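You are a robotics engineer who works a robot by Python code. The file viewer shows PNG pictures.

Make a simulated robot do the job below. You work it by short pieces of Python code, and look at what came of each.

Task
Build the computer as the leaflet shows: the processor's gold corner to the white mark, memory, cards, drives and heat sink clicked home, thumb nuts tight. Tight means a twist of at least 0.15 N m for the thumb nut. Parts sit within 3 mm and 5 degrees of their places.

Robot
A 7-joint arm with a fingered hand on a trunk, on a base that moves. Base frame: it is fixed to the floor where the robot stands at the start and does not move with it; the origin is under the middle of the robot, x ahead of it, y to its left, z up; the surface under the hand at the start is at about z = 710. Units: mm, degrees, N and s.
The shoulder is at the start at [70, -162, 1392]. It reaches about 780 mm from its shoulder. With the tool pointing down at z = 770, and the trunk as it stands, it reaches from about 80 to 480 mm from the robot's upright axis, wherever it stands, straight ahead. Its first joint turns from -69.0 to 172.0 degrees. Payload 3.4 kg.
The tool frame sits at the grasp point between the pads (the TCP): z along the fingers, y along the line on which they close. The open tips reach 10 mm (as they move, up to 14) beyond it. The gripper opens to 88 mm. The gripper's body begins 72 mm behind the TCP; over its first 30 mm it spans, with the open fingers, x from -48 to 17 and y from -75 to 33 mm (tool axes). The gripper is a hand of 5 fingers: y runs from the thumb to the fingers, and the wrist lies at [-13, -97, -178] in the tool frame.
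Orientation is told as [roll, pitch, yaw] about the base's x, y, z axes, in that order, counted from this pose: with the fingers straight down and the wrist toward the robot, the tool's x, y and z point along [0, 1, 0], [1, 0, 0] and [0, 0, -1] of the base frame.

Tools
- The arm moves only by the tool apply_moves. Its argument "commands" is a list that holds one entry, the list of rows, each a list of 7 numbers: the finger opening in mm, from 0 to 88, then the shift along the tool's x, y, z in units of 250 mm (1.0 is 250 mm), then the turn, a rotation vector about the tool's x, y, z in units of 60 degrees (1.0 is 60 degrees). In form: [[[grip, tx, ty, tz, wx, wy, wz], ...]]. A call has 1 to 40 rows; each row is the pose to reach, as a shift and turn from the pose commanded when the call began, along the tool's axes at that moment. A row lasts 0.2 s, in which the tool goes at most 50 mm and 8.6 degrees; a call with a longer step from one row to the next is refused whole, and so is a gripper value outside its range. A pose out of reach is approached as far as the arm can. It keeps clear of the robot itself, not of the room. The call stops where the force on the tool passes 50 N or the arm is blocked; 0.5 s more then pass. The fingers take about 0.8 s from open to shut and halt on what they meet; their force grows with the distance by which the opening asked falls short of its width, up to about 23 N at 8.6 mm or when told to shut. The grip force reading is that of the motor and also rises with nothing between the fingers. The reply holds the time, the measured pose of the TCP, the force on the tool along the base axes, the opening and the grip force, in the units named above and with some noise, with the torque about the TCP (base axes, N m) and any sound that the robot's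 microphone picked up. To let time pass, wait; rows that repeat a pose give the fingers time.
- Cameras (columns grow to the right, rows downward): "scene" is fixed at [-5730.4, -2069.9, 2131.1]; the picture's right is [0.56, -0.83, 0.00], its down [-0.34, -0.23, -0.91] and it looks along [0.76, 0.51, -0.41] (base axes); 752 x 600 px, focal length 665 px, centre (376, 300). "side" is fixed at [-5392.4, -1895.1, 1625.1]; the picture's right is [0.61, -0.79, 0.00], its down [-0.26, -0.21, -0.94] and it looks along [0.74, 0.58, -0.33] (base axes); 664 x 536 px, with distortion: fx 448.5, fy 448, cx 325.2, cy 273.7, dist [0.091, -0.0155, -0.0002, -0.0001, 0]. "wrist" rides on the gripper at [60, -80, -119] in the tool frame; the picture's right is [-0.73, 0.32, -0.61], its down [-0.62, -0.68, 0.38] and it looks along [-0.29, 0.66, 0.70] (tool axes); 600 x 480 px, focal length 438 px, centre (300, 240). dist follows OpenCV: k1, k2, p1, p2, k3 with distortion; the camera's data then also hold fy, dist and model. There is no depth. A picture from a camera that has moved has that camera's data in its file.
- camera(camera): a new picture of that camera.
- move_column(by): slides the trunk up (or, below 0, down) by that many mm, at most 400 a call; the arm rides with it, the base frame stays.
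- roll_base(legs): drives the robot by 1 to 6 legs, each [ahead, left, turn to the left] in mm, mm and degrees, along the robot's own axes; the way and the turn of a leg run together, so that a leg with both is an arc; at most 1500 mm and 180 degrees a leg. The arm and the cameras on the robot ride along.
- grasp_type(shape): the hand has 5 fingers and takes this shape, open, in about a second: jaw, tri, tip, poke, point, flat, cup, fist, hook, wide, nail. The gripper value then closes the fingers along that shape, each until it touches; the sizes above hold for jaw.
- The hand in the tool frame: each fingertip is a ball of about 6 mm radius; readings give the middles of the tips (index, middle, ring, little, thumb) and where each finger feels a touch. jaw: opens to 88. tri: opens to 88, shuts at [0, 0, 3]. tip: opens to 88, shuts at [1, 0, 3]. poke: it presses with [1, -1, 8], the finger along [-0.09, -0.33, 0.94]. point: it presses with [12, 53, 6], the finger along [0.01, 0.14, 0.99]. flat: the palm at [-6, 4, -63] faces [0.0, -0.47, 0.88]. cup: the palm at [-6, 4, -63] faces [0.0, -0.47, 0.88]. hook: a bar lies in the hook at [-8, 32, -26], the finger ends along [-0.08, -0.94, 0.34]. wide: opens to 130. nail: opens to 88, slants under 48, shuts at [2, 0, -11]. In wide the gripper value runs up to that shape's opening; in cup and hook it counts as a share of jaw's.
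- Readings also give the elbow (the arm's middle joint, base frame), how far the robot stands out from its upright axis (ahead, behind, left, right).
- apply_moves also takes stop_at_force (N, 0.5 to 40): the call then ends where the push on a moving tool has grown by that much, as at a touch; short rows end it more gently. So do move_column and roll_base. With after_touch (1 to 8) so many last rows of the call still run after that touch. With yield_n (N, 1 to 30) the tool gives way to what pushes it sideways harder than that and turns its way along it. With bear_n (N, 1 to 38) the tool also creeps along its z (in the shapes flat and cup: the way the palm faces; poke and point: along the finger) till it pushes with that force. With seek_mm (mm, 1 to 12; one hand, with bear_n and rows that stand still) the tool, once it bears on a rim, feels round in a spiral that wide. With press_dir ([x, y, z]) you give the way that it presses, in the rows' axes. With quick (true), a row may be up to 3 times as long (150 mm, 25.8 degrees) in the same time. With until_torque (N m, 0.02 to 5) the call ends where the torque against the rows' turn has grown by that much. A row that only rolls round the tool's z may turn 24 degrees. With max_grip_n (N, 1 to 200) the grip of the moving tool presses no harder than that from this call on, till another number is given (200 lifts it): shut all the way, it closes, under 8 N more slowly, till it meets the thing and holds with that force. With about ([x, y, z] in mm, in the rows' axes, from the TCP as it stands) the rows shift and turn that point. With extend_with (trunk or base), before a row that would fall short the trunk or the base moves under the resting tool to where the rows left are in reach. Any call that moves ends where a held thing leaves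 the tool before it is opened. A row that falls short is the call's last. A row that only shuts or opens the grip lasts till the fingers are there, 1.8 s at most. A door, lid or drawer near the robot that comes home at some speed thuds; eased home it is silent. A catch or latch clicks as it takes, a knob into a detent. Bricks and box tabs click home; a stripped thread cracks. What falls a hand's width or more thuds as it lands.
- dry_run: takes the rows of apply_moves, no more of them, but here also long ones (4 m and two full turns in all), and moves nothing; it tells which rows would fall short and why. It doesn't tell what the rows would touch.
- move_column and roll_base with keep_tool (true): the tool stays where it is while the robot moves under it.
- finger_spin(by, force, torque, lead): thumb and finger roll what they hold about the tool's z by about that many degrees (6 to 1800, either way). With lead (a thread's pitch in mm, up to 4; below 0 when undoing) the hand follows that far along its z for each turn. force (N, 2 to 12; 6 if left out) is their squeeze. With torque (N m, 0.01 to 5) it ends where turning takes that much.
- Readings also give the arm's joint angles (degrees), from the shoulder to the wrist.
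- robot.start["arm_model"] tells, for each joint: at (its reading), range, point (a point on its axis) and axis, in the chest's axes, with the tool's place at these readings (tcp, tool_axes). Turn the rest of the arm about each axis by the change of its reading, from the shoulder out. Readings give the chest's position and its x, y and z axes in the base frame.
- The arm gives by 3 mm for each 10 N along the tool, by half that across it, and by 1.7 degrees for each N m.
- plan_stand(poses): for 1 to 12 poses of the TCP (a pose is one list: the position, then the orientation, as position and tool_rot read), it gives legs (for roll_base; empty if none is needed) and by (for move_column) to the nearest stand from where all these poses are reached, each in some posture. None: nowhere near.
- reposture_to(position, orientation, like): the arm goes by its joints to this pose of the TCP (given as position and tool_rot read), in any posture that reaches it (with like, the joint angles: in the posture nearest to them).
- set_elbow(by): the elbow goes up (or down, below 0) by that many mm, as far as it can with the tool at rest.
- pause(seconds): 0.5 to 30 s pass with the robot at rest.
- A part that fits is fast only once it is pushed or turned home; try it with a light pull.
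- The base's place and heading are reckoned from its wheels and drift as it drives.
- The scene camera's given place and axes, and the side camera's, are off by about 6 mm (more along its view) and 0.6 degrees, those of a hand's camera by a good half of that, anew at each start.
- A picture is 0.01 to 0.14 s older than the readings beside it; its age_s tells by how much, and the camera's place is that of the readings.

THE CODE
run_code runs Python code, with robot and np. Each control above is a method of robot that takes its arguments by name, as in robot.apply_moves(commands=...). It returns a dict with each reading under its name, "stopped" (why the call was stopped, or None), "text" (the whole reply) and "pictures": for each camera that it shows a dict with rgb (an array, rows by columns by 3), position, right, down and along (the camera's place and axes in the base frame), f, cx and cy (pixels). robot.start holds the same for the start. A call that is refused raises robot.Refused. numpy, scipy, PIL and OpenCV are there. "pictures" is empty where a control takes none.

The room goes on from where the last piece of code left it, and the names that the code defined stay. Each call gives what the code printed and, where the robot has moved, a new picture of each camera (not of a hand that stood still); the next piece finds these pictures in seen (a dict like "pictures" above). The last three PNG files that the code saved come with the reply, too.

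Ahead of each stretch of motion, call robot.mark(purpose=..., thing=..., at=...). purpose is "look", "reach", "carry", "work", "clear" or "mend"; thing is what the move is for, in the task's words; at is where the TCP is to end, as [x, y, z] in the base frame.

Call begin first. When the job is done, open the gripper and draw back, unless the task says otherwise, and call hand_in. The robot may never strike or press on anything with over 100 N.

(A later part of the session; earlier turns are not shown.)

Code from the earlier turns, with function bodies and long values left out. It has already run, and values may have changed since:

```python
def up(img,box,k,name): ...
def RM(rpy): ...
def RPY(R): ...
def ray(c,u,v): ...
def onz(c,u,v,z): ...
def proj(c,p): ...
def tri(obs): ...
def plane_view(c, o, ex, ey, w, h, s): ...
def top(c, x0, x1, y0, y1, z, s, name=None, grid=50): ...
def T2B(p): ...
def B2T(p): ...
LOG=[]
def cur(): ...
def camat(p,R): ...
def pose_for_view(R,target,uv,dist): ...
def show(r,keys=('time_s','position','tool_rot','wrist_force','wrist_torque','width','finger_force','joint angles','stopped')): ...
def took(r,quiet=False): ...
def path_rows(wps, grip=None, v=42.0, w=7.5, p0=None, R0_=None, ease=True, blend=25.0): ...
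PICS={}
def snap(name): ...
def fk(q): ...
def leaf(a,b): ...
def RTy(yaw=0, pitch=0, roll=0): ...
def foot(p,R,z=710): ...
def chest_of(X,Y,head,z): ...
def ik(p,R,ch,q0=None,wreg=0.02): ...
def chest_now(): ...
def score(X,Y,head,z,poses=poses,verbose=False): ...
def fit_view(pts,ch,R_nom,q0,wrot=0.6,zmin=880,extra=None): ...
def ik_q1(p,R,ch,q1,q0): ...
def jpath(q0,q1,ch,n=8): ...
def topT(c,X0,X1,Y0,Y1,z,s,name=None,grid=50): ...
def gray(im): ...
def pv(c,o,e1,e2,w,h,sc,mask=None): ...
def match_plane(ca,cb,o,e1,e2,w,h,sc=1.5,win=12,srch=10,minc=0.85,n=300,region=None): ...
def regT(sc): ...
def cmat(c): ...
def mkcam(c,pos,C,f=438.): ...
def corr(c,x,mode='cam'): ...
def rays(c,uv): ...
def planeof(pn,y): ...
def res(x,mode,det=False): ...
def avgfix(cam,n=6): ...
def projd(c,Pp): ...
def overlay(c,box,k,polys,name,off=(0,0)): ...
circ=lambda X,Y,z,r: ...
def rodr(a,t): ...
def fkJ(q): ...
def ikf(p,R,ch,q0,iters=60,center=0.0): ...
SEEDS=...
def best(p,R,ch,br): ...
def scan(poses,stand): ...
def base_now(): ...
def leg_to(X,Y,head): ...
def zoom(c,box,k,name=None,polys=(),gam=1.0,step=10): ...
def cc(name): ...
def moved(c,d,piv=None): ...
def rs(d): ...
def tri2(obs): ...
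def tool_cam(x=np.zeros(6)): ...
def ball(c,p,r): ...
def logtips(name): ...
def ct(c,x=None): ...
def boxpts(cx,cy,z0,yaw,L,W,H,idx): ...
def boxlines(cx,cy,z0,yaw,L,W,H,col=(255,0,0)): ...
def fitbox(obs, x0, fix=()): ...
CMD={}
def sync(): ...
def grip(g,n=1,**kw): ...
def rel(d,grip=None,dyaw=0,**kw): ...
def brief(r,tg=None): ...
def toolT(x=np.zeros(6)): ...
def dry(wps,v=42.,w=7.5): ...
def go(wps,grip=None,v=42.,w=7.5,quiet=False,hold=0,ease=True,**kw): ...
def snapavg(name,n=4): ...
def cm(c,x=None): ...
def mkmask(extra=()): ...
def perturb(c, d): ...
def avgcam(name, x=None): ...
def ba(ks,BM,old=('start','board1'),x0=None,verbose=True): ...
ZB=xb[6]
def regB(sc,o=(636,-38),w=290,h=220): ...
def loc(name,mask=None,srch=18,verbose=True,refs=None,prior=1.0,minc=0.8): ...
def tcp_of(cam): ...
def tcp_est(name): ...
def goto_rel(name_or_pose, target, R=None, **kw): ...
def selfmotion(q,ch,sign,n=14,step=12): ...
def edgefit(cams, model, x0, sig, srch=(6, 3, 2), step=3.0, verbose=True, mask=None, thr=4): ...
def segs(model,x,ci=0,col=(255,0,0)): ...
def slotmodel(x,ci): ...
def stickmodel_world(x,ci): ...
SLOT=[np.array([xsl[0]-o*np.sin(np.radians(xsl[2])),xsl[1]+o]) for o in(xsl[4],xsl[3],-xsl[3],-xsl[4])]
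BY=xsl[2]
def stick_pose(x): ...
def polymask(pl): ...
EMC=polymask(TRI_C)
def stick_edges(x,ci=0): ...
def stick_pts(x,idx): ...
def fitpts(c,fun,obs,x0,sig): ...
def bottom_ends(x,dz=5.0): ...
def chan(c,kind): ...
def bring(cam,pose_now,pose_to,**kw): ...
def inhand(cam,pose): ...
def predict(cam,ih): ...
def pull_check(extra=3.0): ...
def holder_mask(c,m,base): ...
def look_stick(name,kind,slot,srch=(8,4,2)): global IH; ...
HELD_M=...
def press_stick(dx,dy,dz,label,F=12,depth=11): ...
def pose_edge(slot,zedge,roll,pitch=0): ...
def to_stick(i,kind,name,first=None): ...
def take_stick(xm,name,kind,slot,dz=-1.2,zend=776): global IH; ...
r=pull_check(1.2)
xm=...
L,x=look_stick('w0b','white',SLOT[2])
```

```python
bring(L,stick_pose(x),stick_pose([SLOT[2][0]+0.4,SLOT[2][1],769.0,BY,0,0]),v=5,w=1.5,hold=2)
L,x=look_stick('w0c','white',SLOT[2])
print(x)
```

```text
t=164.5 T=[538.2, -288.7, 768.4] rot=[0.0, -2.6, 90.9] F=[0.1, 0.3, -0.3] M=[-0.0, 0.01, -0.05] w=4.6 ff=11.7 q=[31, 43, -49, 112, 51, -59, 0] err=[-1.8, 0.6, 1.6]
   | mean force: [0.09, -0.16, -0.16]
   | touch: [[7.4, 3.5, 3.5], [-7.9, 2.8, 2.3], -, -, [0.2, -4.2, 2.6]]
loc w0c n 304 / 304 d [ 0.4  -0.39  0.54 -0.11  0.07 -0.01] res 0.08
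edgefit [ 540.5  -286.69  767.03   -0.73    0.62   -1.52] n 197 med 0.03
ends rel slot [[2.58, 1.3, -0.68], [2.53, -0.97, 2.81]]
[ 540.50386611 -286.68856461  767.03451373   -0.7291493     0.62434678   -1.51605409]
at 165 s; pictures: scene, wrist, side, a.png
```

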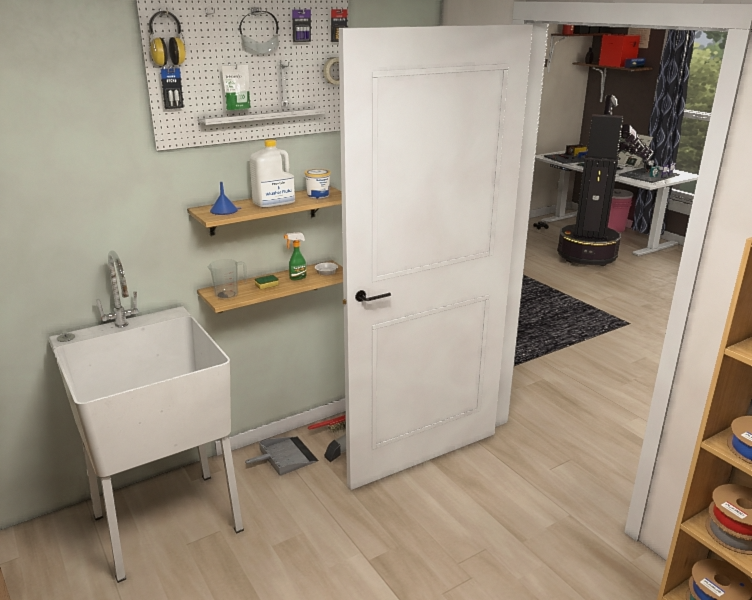

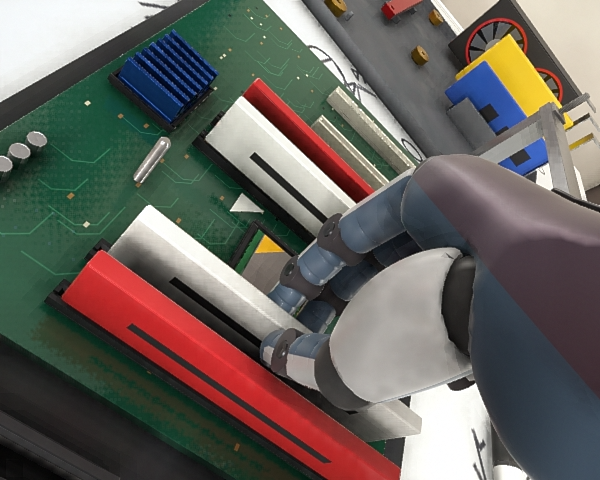

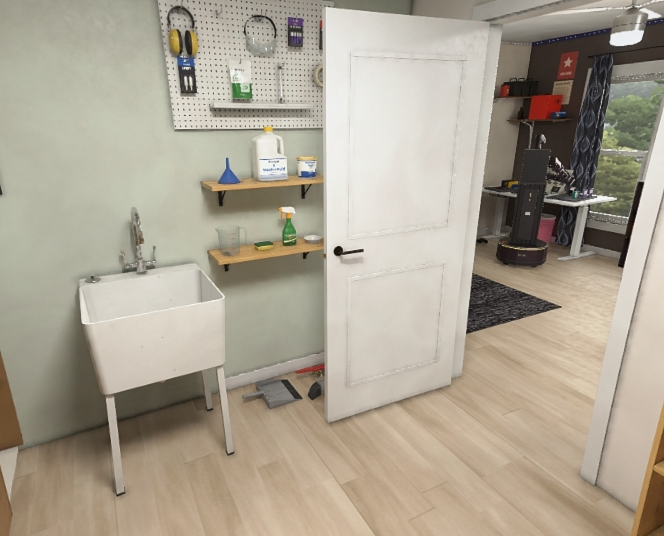

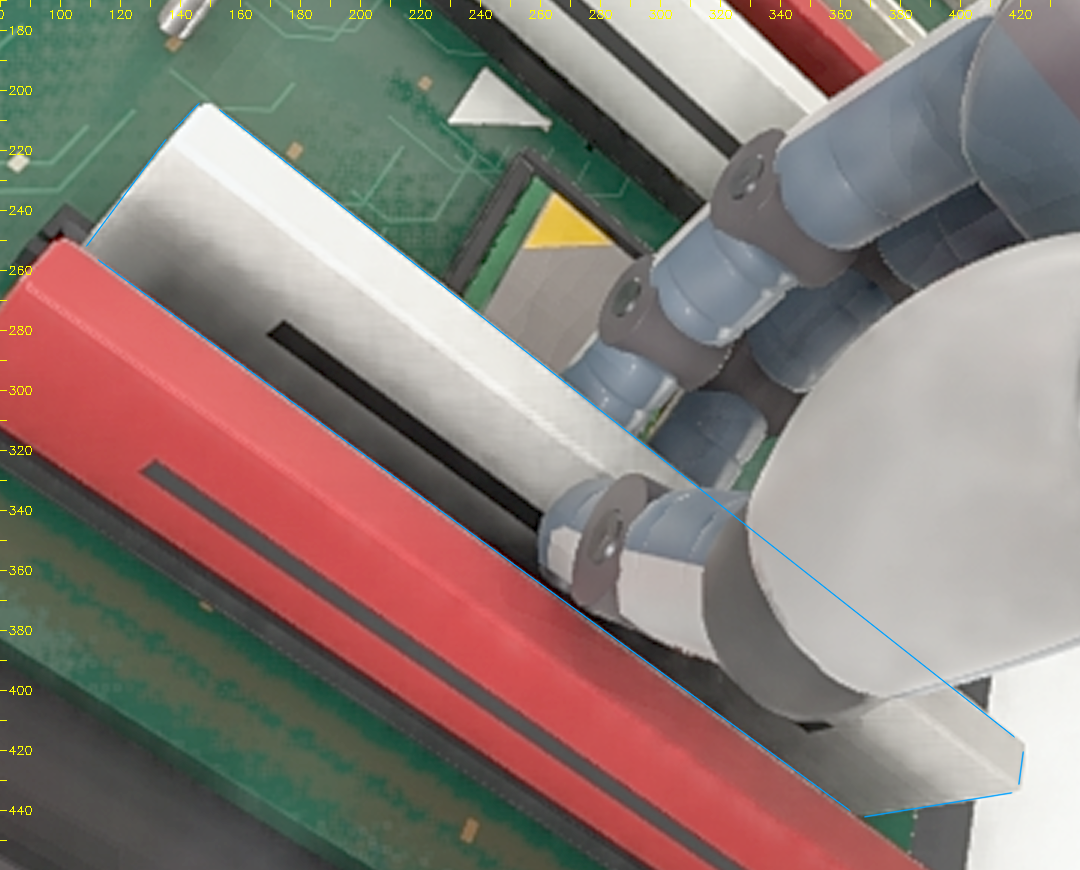

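```python
Lb=PICS['w0b']['loc']; xb=np.array([538.14896178,-284.63803749,778.19416147,-0.73083309,-2.61888608,0.04517311])
IH=inhand(Lb,stick_pose(xb)); IHb=IH
xp=predict(L,IH); print('pred',np.round(xp,2))
def ends(x,slot):
    e=bottom_ends(x); return [np.round([e[i][0]-slot[0]-(-66,66)[i],e[i][1]-slot[1]-(-66,66)[i]*np.sin(np.radians(BY)),e[i][2]-ZB-6],2).tolist() for i in(0,1)]
print(ends(xp,SLOT[2]))
print(EMC.shape,EMC.dtype,EMC[300,400],EMC[10,10])
import cv2
def redmask(c):
    im=c['rgb'].astype(float); m=(im[...,0]>1.5*im[...,1]+15)
    return cv2.dilate(m.astype(np.uint8),np.ones((9,9),np.uint8))>0
zoom(L,(80,170,440,460),3,'a.png',gam=0.6,polys=segs(stick_edges,xp,col=(0,160,255)))
```

```text
pred [ 540.68 -288.05  768.9    -0.09    0.06   -0.05]
[[1.84, -1.12, 2.86], [1.84, -1.92, 2.97]]
(480, 600) uint8 0 255
at 165 s; pictures: a.png
```

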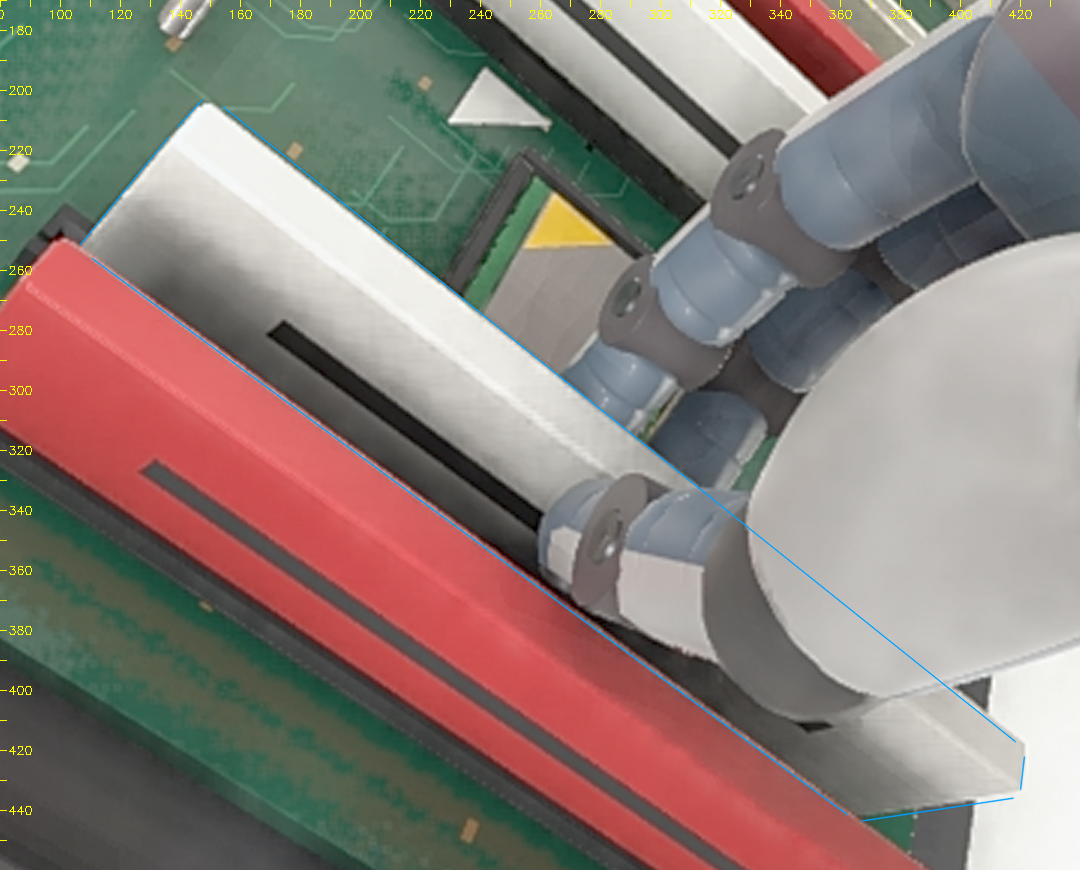

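```python
def look_stick2(name,slot,new=True):
    global IH
    if new: c=snapavg(name); L=loc(name,mkmask([HELD_M]))
    else: L=PICS[name]['loc']
    em=EMC.copy(); em[redmask(L)]=0; L['emask']=em
    x=predict(L,IH)
    x=edgefit([chan(L,'white')],stick_edges,x,[0.4,0.3,0.4,0.6,0.6,0.6],srch=(5,3,2))
    IH=inhand(L,stick_pose(x)); print(ends(x,slot))
    zoom(L,(80,170,440,460),3,'a.png',gam=0.6,polys=segs(stick_edges,x,col=(0,160,255)))
    return L,x
L,x=look_stick2('w0c',SLOT[2],False)
```

```text
edgefit [ 540.86 -288.05  768.95    0.65   -0.15    0.09] n 102 med 0.03
[[1.95, -2.1, 3.07], [1.94, -1.2, 2.86]]
at 165 s; pictures: a.png
```

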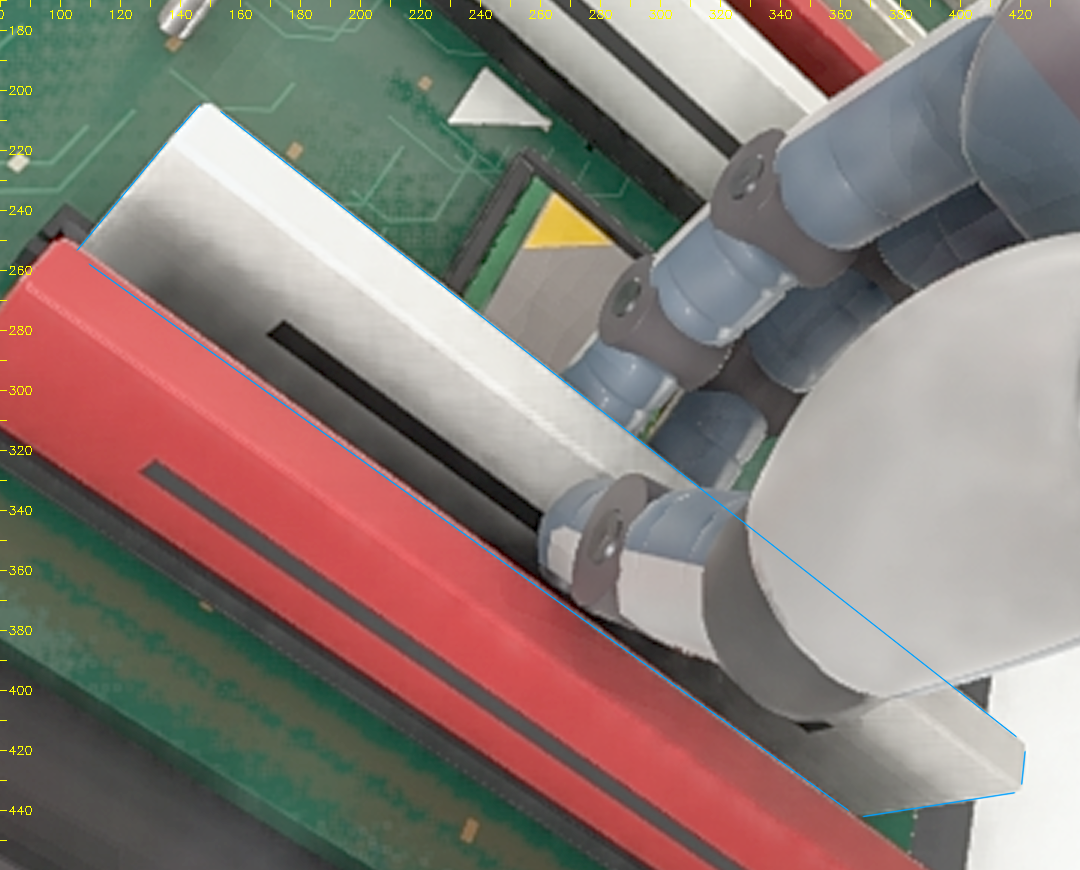

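```python
robot.mark(purpose='work',thing='memory (second white stick)',at=(CMD['p']+[0,0,-7]).tolist())
rel([-1.5,1.6,-1.2],dyaw=-0.3,v=3,hold=1)
L,x=look_stick2('w0d',SLOT[2])
```

```text
t=165.0 T=[535.9, -287.0, 766.5] rot=[0.0, -2.5, 90.9] F=[-0.4, -0.1, 0.7] M=[0.01, -0.02, -0.01] w=4.6 ff=11.6 q=[31, 43, -49, 112, 51, -59, 1] err=[-2.6, 0.7, 0.9]
   | touch: [[7.3, 3.1, 3.4], [-8.3, 3.2, 3.0], -, -, [0.4, -4.2, 1.7]]
loc w0d n 302 / 302 d [ 0.89 -0.8   0.07 -0.06  0.14 -0.03] res 0.09
edgefit [ 539.49 -287.14  767.62    0.68   -0.32    0.12] n 102 med 0.04
[[0.56, -1.32, 1.78], [0.55, -0.35, 1.5]]
at 165 s; pictures: scene, wrist, side, a.png
```

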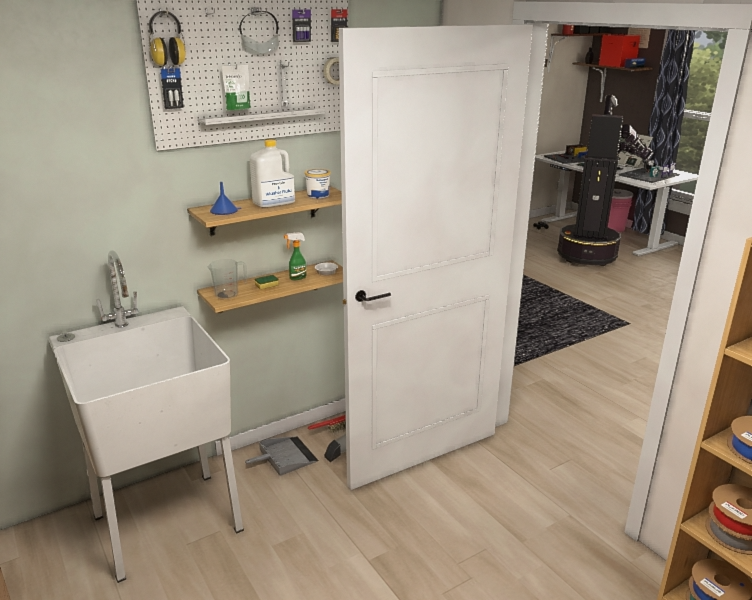

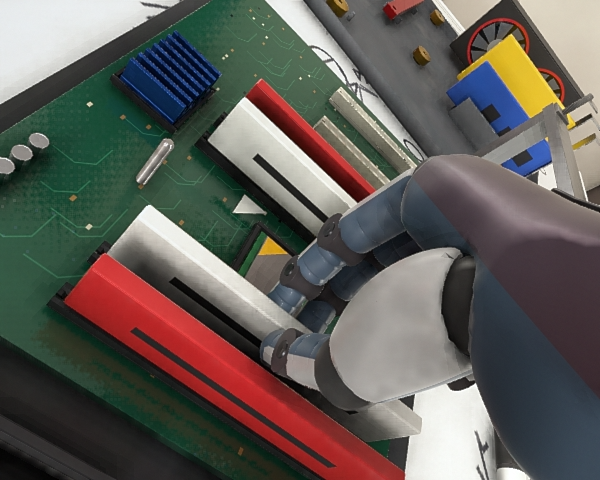

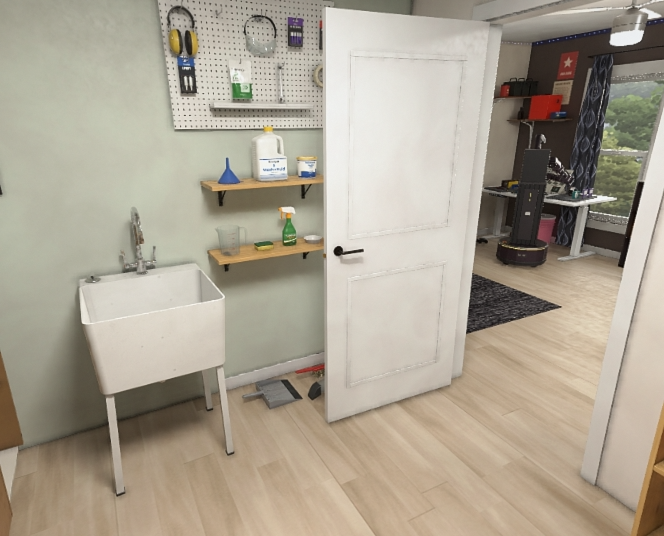

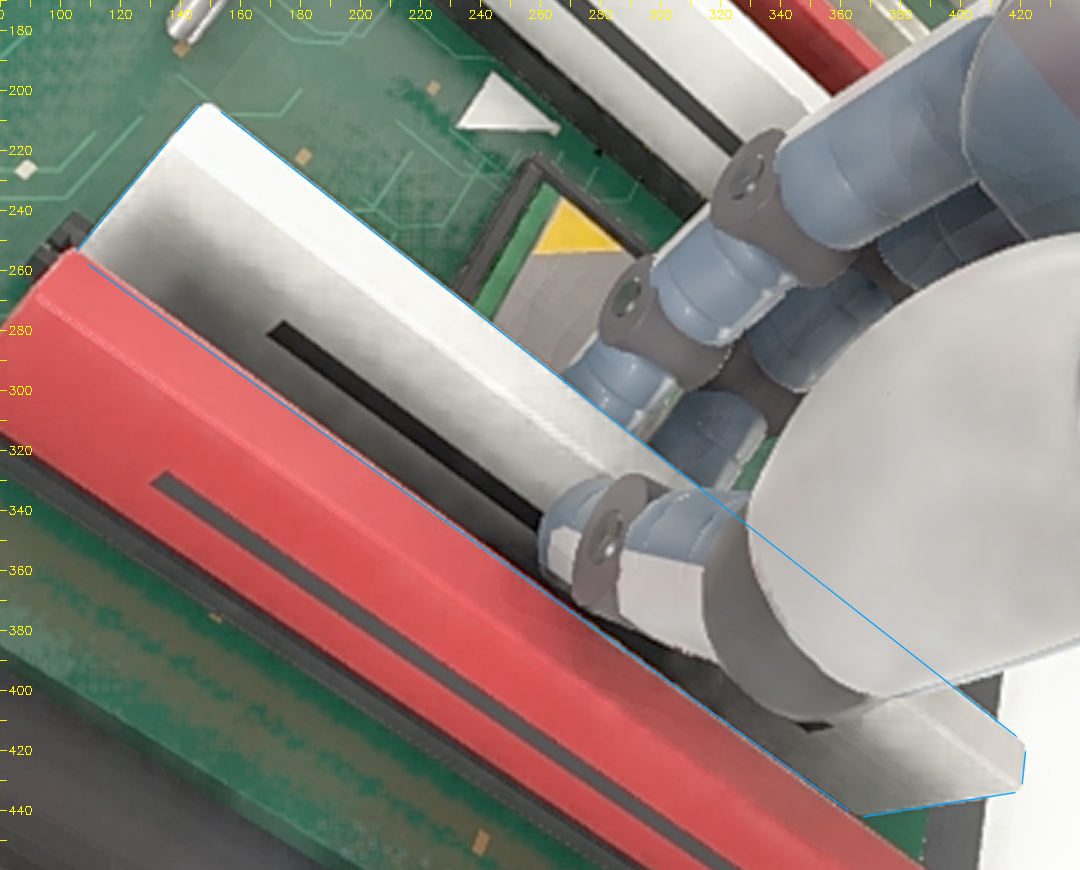

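```python
rel([0,0.8,-1.0],dyaw=-0.3,v=3,quiet=True)
r=rel([0,0,-11],v=2.5,stop_at_force=12)
L,x=look_stick2('w0e',SLOT[2])
```

```text
t=167.4 T=[537.4, -287.2, 761.7] rot=[0.1, -2.5, 90.4] F=[-2.8, -1.6, 1.9] M=[-0.03, 0.03, 0.01] w=4.8 ff=12.3 q=[31, 42, -49, 111, 50, -58, 0] err=[-1.0, -0.3, 0.0]
   | touch: [[6.5, 3.2, 2.6], [-8.3, 2.6, 2.8], -, -, [-1.0, -4.9, 2.0]]
   | heard: snap
   | stopped in row 6: the force on the tool changed by as much as was asked; the commanded pose now lies on the row's line, as far along as the tool got
loc w0e n 263 / 263 d [ 0.22 -0.11 -0.21 -0.05  0.13 -0.01] res 0.08
edgefit [ 539.22 -286.14  762.23   -0.02   -0.39   -0.26] n 98 med 0.03
[[0.51, 0.44, -4.06], [0.51, -0.21, -3.46]]
at 167 s; pictures: scene, wrist, side, a.png
```

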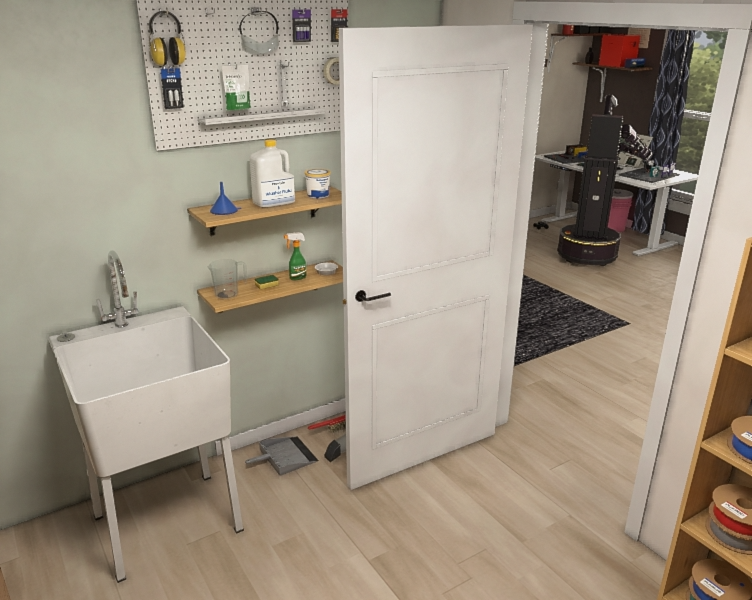

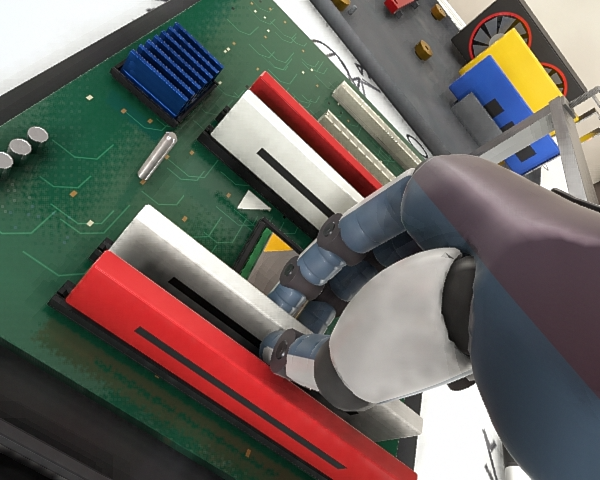

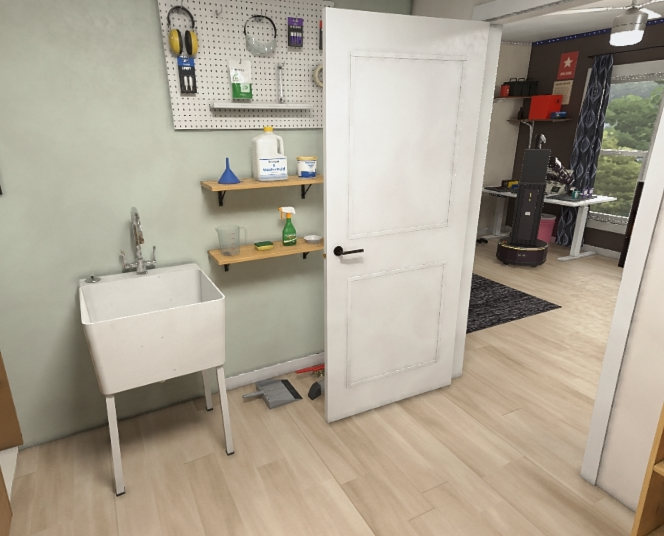

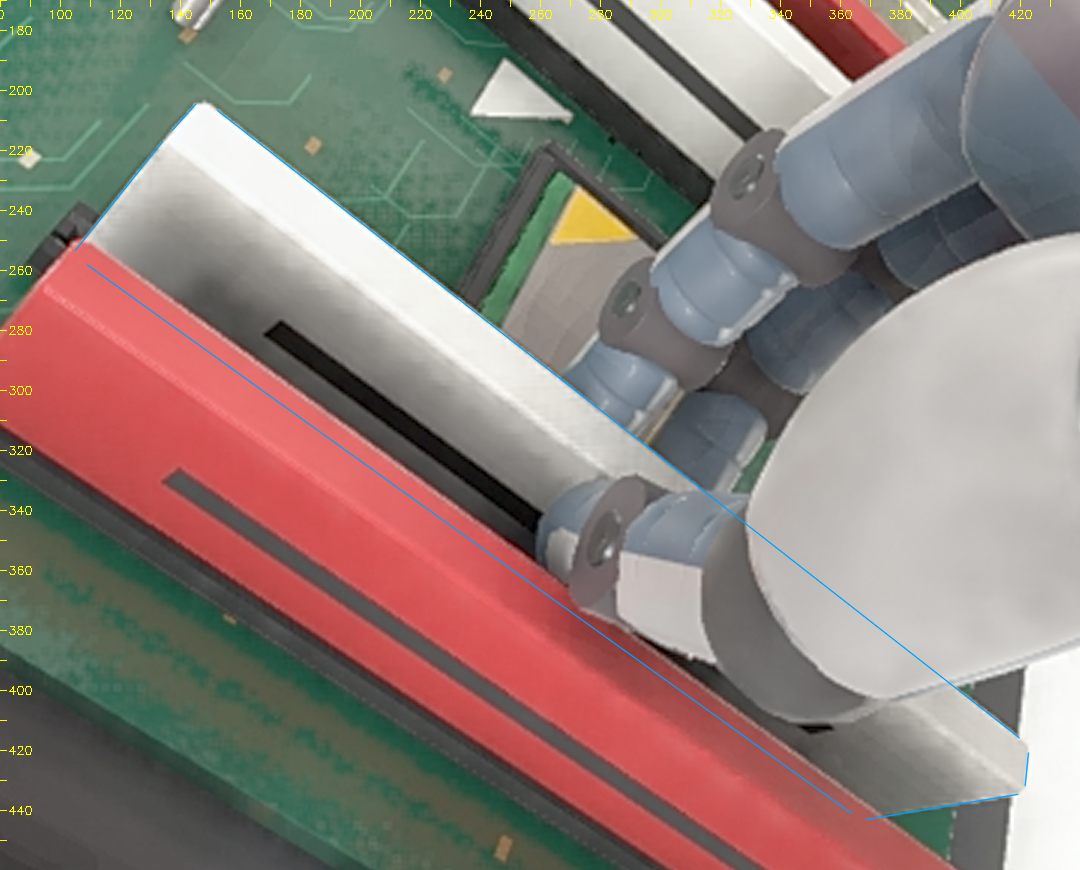

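```python
r=pull_check(2.5)
L,x=look_stick2('w0f',SLOT[2])
if x[2]<762.9:
    robot.mark(purpose='clear',thing='memory (second white stick)',at=(CMD['p']+[0,0,20]).tolist())
    grip(11)
print(list(PICS.keys()))
from PIL import Image
Image.fromarray(PICS['matL1']['rgb']).resize((1200,960),Image.LANCZOS).save('b.png')
import os; print(os.listdir('.'))
```

```text
t=168.4 T=[537.2, -285.5, 760.0] rot=[0.1, -2.5, 90.4] F=[-2.9, 1.2, -2.0] M=[0.02, -0.0, 0.0] w=2.9 ff=12.3 q=[31, 43, -49, 112, 50, -58, 1] err=[-1.3, 1.5, -4.2]
   | mean force: [-2.36, 1.73, -2.33]
   | touch: [[6.8, 3.4, 2.3], [-7.0, 3.0, 3.3], -, -, [0.9, -4.5, 2.9]]
loc w0f n 277 / 277 d [ 0.36 -0.96  1.16 -0.07  0.08 -0.06] res 0.09
edgefit [ 539.24 -286.51  762.63    0.21   -0.33    0.03] n 97 med 0.02
[[0.36, -0.16, -3.32], [0.36, -0.26, -3.39]]
t=169.7 T=[536.5, -286.1, 762.1] rot=[0.1, -2.6, 90.4] F=[-0.7, 3.7, -1.1] M=[-0.06, 0.01, -0.02] w=10.6 ff=0.0 q=[31, 42, -49, 112, 50, -58, 1]
   | mean force: [-0.3, 2.33, -1.35]
   | touch: [-, -, -, -, [1.8, -13.6, -0.7]]
['matR1', 'leafR', 'leafL', 'matL1', 'board1', 'start', 'matR2', 'blue1', 'blue2', 'blue3', 'blue4', 'bd2', 'bd3', 'bd4', 'bd5', 'bd6', 'cpu1', 'cpu2', 'cpu3', 'cpu4', 'cpu5', 'cpu6', 'cpu7', 'cpu8', 'cpu9', 'cpu10', 'cpu11', 'cpu12', 'cpu13', 'cpu14', 'cpu15', 'cpu16', 'cpu17', 'cpu18', 'm3a', 'm3b', 'm3c', 'm3d', 'm3e', 'm3f', 'm3g', 'm2a', 'm2ag', 'm2b', 'm2c', 'm2d', 'm2e', 'm2f', 'm2g', 'm2h', 'm2i', 'm2j', 'm2k', 'm1a', 'm1ag', 'm1b', 'r3b', 'r3c', 'r3d', 'w0a', 'w0ag', 'w0b', 'w0c', 'w0d', 'w0e', 'w0f']
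['l45.png', 'now.json', '.link', 'l55.png', '.new', 'a.png', '.mark', 'c.png', '.shown', 'printed.txt', 'pics', 'l50.png', 'b.png']
at 170 s; pictures: scene, wrist, side, a.png, b.png
```

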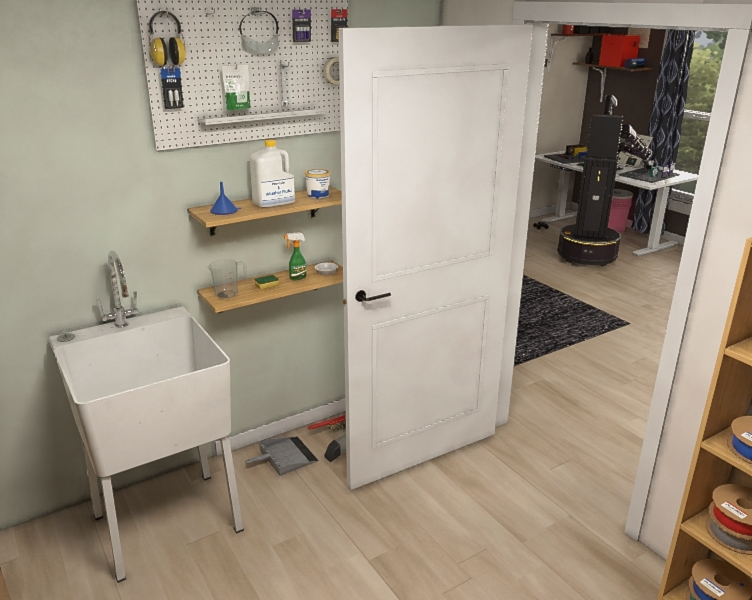

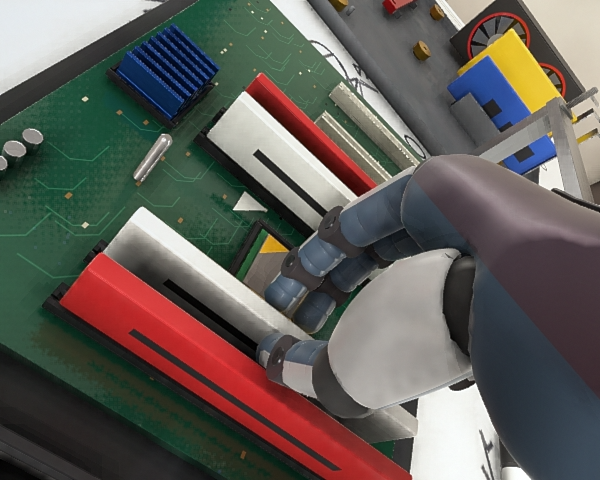

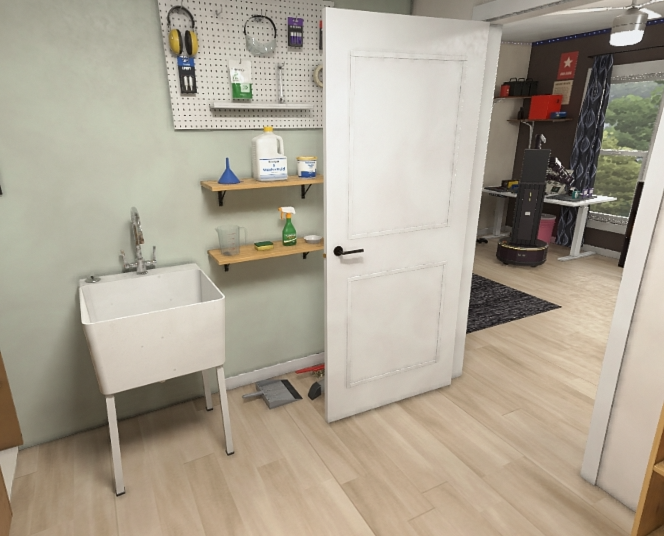

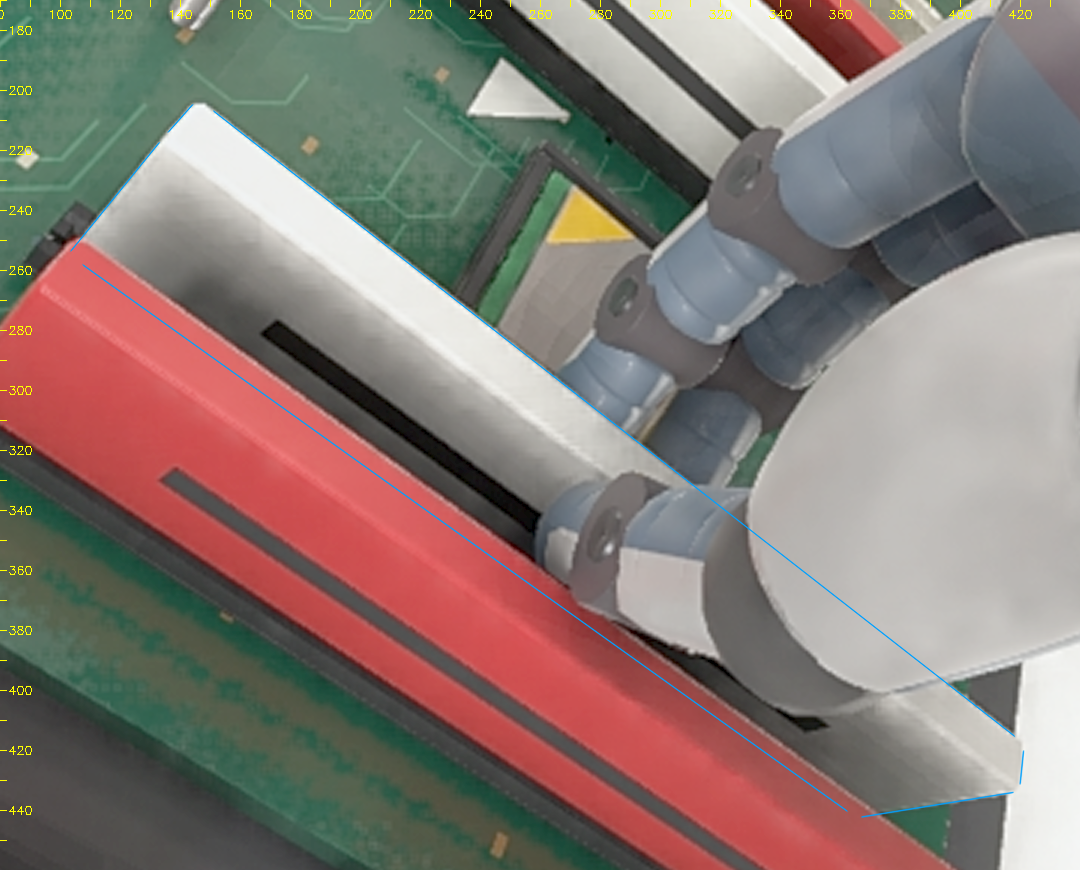

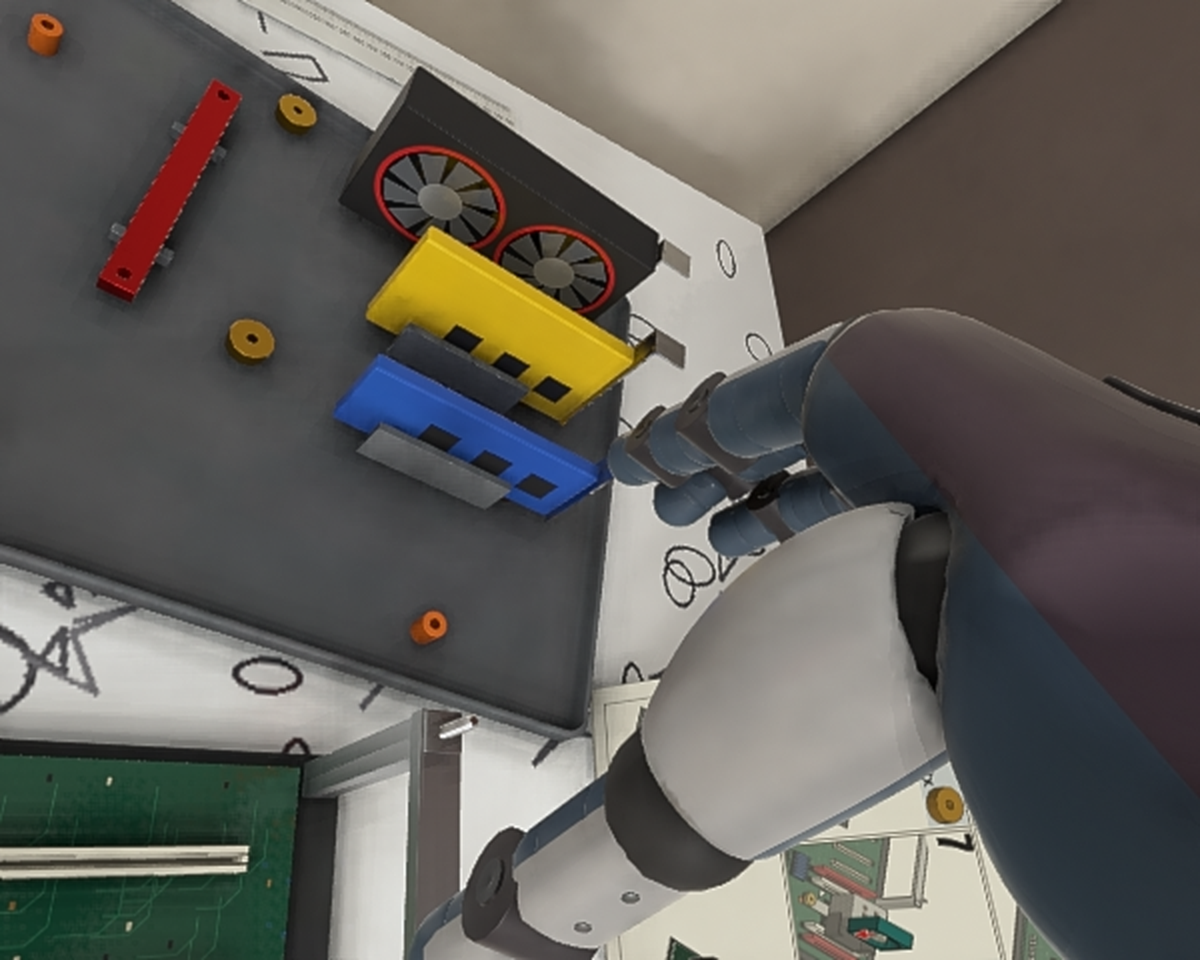

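```python
for n,f in (('leafL','a.png'),('leafR','b.png'),('board1','c.png')):
    Image.fromarray(PICS[n]['rgb']).resize((1200,960),Image.LANCZOS).save(f)
print(os.listdir('pics')[:10])
```

```text
['024_wrist.json', '171_side.png', '115_wrist.png', '289_wrist.png', '136_wrist.png', '001_scene.png', '103_wrist.json', '421_wrist.json', '154_wrist.png', '092_side.json']
at 170 s; pictures: a.png, b.png, c.png
```

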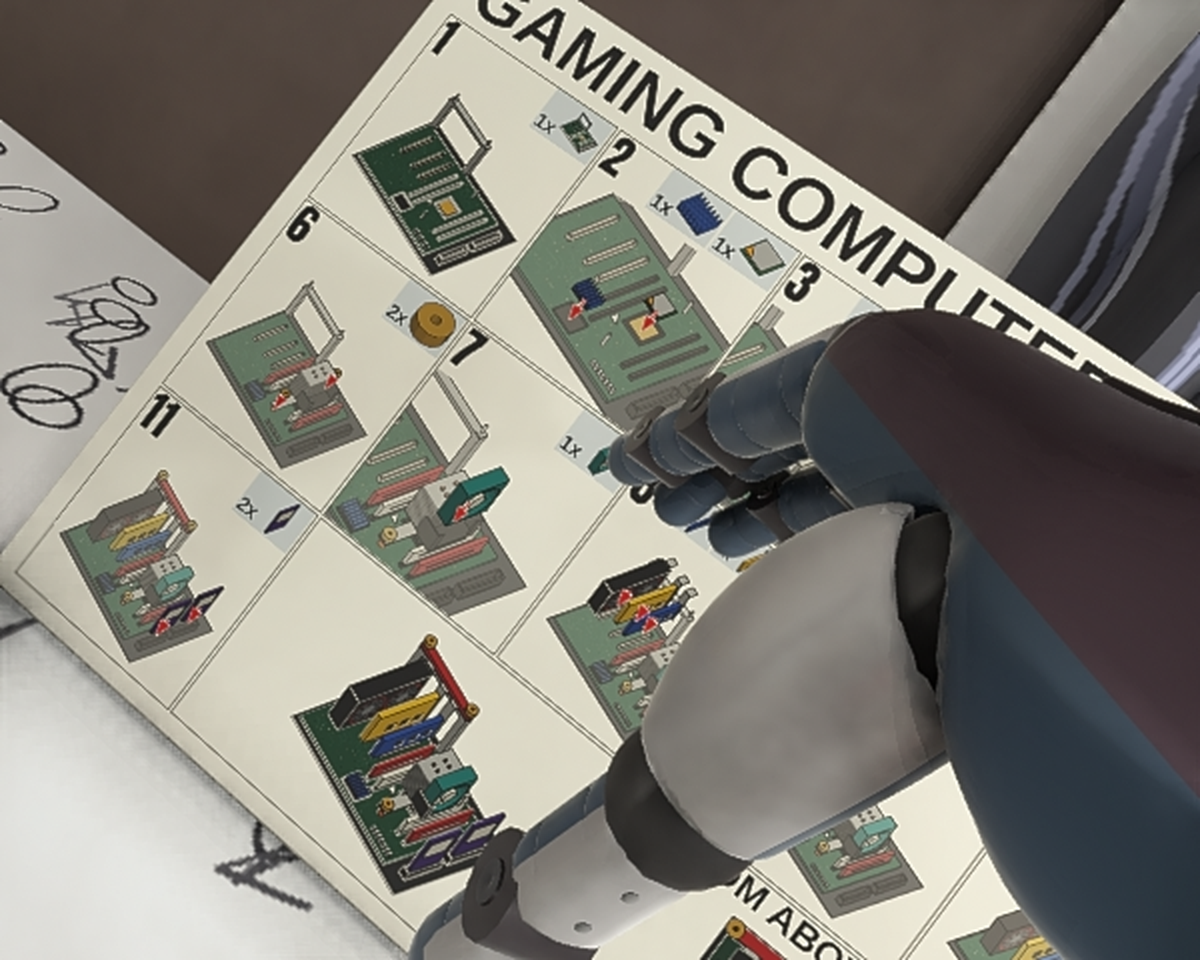

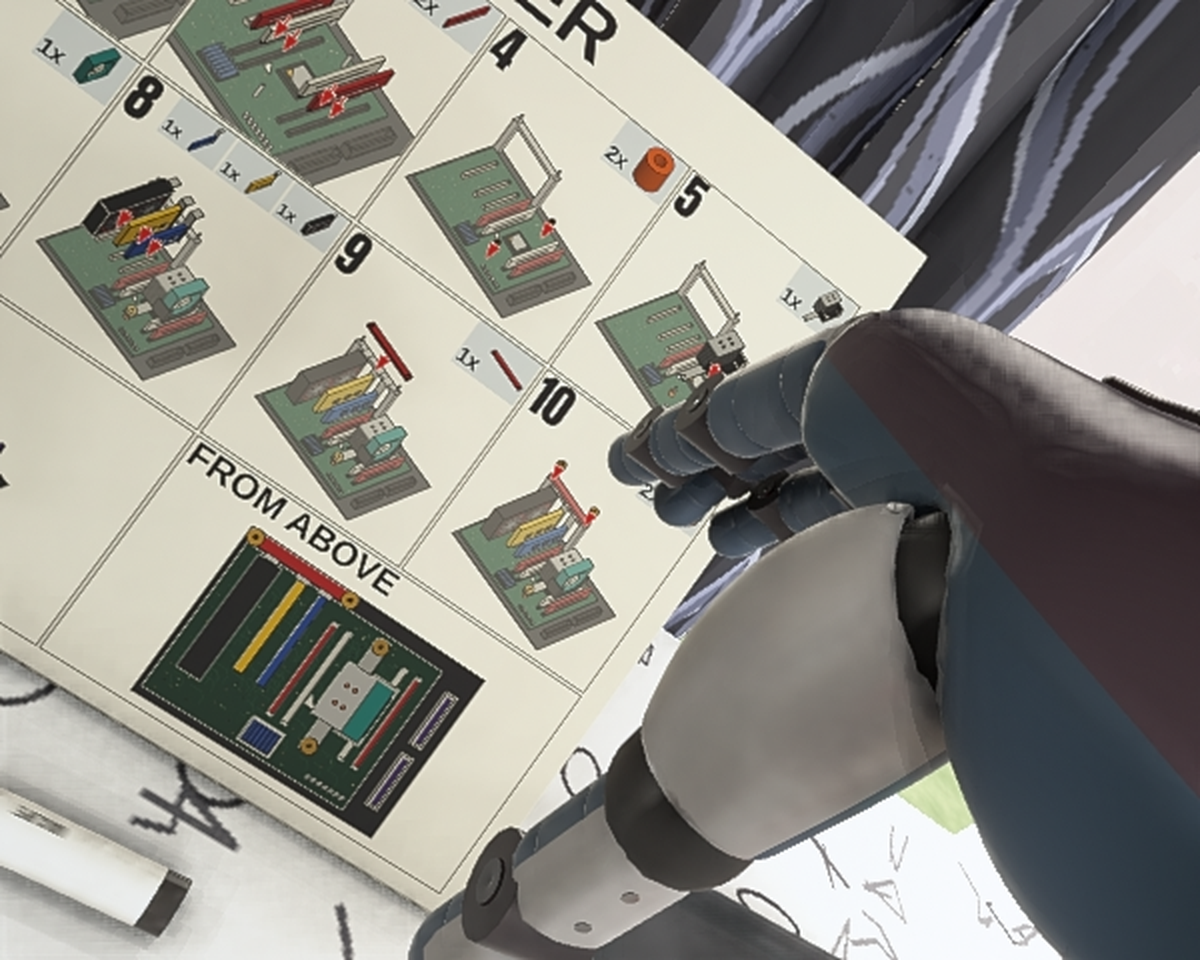

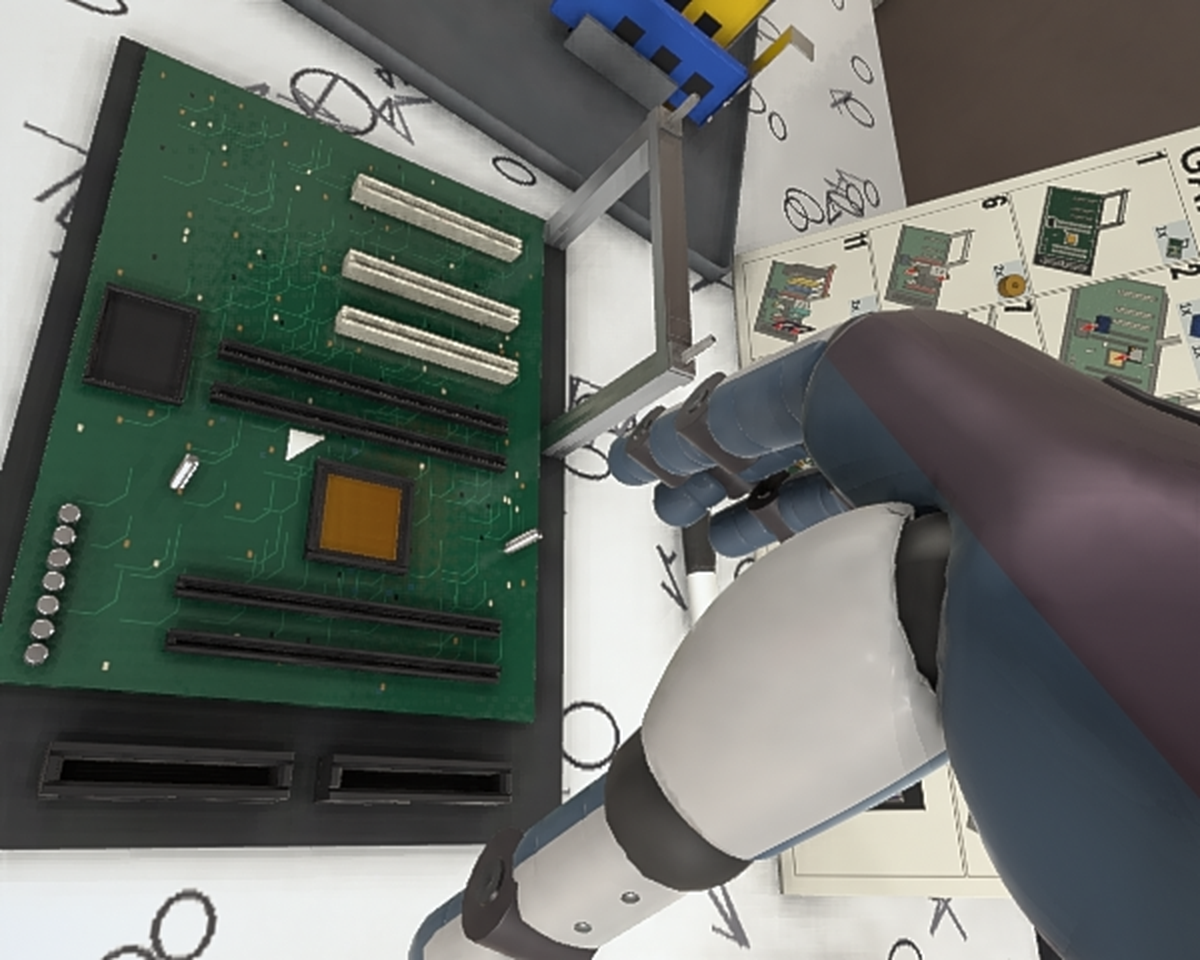

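```python
import time
am=robot.start['arm_model']; print(am)
print(SEEDS)
t0=time.time(); scan({'spA':([695,32,722],-10),'spB':([476,300,722],45),'nst':([463,-245,740],0),'fst':([616,-244,740],20)},(155,-30,20,1118)); print(time.time()-t0)
for l in LOG:
    if l.get('shape')=='nail': print(l['width'],l['fingertips'])
```

```text
{'at': [-8.42, 95.23, -48.9, 86.95, 33.7, 7.96, 59.97], 'range': [[-66.0, 170.0], [-23.0, 147.0], [-147.0, 147.0], [2.0, 144.0], [-164.0, 164.0], [-81.0, 81.0], [-172.0, 172.0]], 'point': [[70.2, -91.3, 0.2], [70.2, -157.8, 0.4], [71.4, -250.1, 9.0], [89.7, -467.4, 5.2], [134.4, -506.0, -60.4], [230.3, -528.0, -208.1], [263.4, -528.3, -252.1]], 'axis': [[0.0, -1.0, 0.0027], [-0.9892, 0.0004, 0.1465], [0.0134, -0.9956, 0.0929], [0.8414, 0.0614, 0.537], [0.5402, -0.1239, -0.8323], [0.6914, -0.4985, 0.523], [0.6015, -0.004, -0.7989]], 'slides': [False, False, False, False, False, False, False], 'tcp': [327.1, -516.3, -386.1], 'tool_axes': [[0.0005, 1.0, -0.0046], [1.0, -0.0005, -0.0004], [-0.0005, -0.0046, -1.0]]}
{'-': [[20, 70, -40, 90, 50, -40, 0], [40, 80, -60, 70, 130, -40, -70], [20, 40, -50, 90, -20, -50, 90]], '+': [[0, 90, -50, 80, 0, 40, 60], [50, 70, -70, 80, -60, 50, 120], [-20, 90, -50, 80, 70, 40, 0]]}
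stand (155, -30, 20, 1118)
  spA ([79, 28, -120, 93, 38, -70, 120], 10, 1050) None
  spB ([62, -6, -104, 85, 25, -69, 83], 12, 970) None
  nst ([-13, 91, -63, 143, -23, -66, 121], 1, 1098) ([-15, 91, -61, 143, 157, 66, -59], 1, 1099)
  fst ([-10, 88, -35, 117, 17, -30, 73], 26, 1086) ([-61, 121, -10, 117, 150, 35, -33], 5, 1170)
0.6151912212371826
80.6 [[1.5, 46.8, 2.8], [-8.0, -3.9, -38.0], [-20.8, -5.7, -46.5], [-30.9, -7.3, -51.9], [-0.6, -47.6, 1.4]]
85.1 [[0.6, 46.5, 4.1], [-7.4, -3.9, -39.1], [-20.8, -5.7, -46.5], [-30.9, -7.3, -51.9], [-0.4, -49.8, 1.2]]
49.6 [[0.4, 29.3, -10.5], [-7.0, -3.6, -39.6], [-21.3, -5.6, -46.9], [-29.9, -6.4, -53.1], [1.2, -30.7, -8.9]]
48.5 [[-0.5, 30.6, -9.9], [-7.1, -2.8, -38.5], [-21.4, -5.9, -46.1], [-30.8, -7.3, -52.8], [0.0, -30.5, -10.5]]
27.0 [[2.1, 17.6, -10.9], [-6.5, -2.5, -45.0], [-21.6, -6.3, -50.8], [-29.8, -7.1, -55.9], [1.8, -22.3, -11.6]]
43.3 [[1.0, 28.2, -11.4], [-7.1, -2.9, -39.9], [-19.4, -5.9, -47.6], [-30.7, -6.4, -52.7], [-0.4, -28.7, -10.7]]
43.8 [[1.0, 28.2, -11.4], [-7.1, -2.9, -39.9], [-19.8, -6.2, -46.9], [-31.2, -7.0, -52.1], [-0.4, -28.7, -10.7]]
31.4 [[1.2, 21.2, -11.1], [-6.8, -3.0, -46.1], [-19.4, -5.7, -52.7], [-29.7, -7.1, -57.4], [0.9, -22.7, -11.9]]
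30.9 [[0.5, 21.1, -10.5], [-6.9, -1.5, -48.0], [-21.0, -5.3, -53.4], [-31.2, -5.4, -57.7], [0.9, -22.7, -11.9]]
30.0 [[1.4, 21.6, -9.9], [-6.9, -1.5, -48.0], [-21.0, -5.3, -53.4], [-31.2, -5.4, -57.7], [-0.7, -22.6, -9.9]]
29.9 [[1.4, 21.6, -9.9], [-6.9, -1.5, -48.0], [-21.2, -4.7, -53.0], [-31.2, -5.4, -57.7], [0.9, -22.8, -11.6]]
30.1 [[1.4, 21.6, -9.9], [-6.9, -1.5, -48.0], [-21.2, -4.7, -53.0], [-31.2, -5.4, -57.7], [0.9, -22.8, -11.6]]
30.3 [[1.4, 21.6, -9.9], [-6.9, -1.5, -48.0], [-21.2, -4.7, -53.0], [-31.2, -5.4, -57.7], [0.9, -22.8, -11.6]]
44.4 [[-0.6, 28.6, -9.8], [-8.2, -3.7, -39.8], [-21.5, -5.4, -46.8], [-31.3, -6.9, -52.4], [0.3, -29.3, -10.6]]
59.7 [[-0.2, 35.4, -4.2], [-8.2, -3.7, -39.8], [-21.5, -5.4, -46.8], [-30.6, -7.5, -52.5], [-0.1, -36.1, -5.6]]
at 170 s; pictures: none, as the robot has not moved
```

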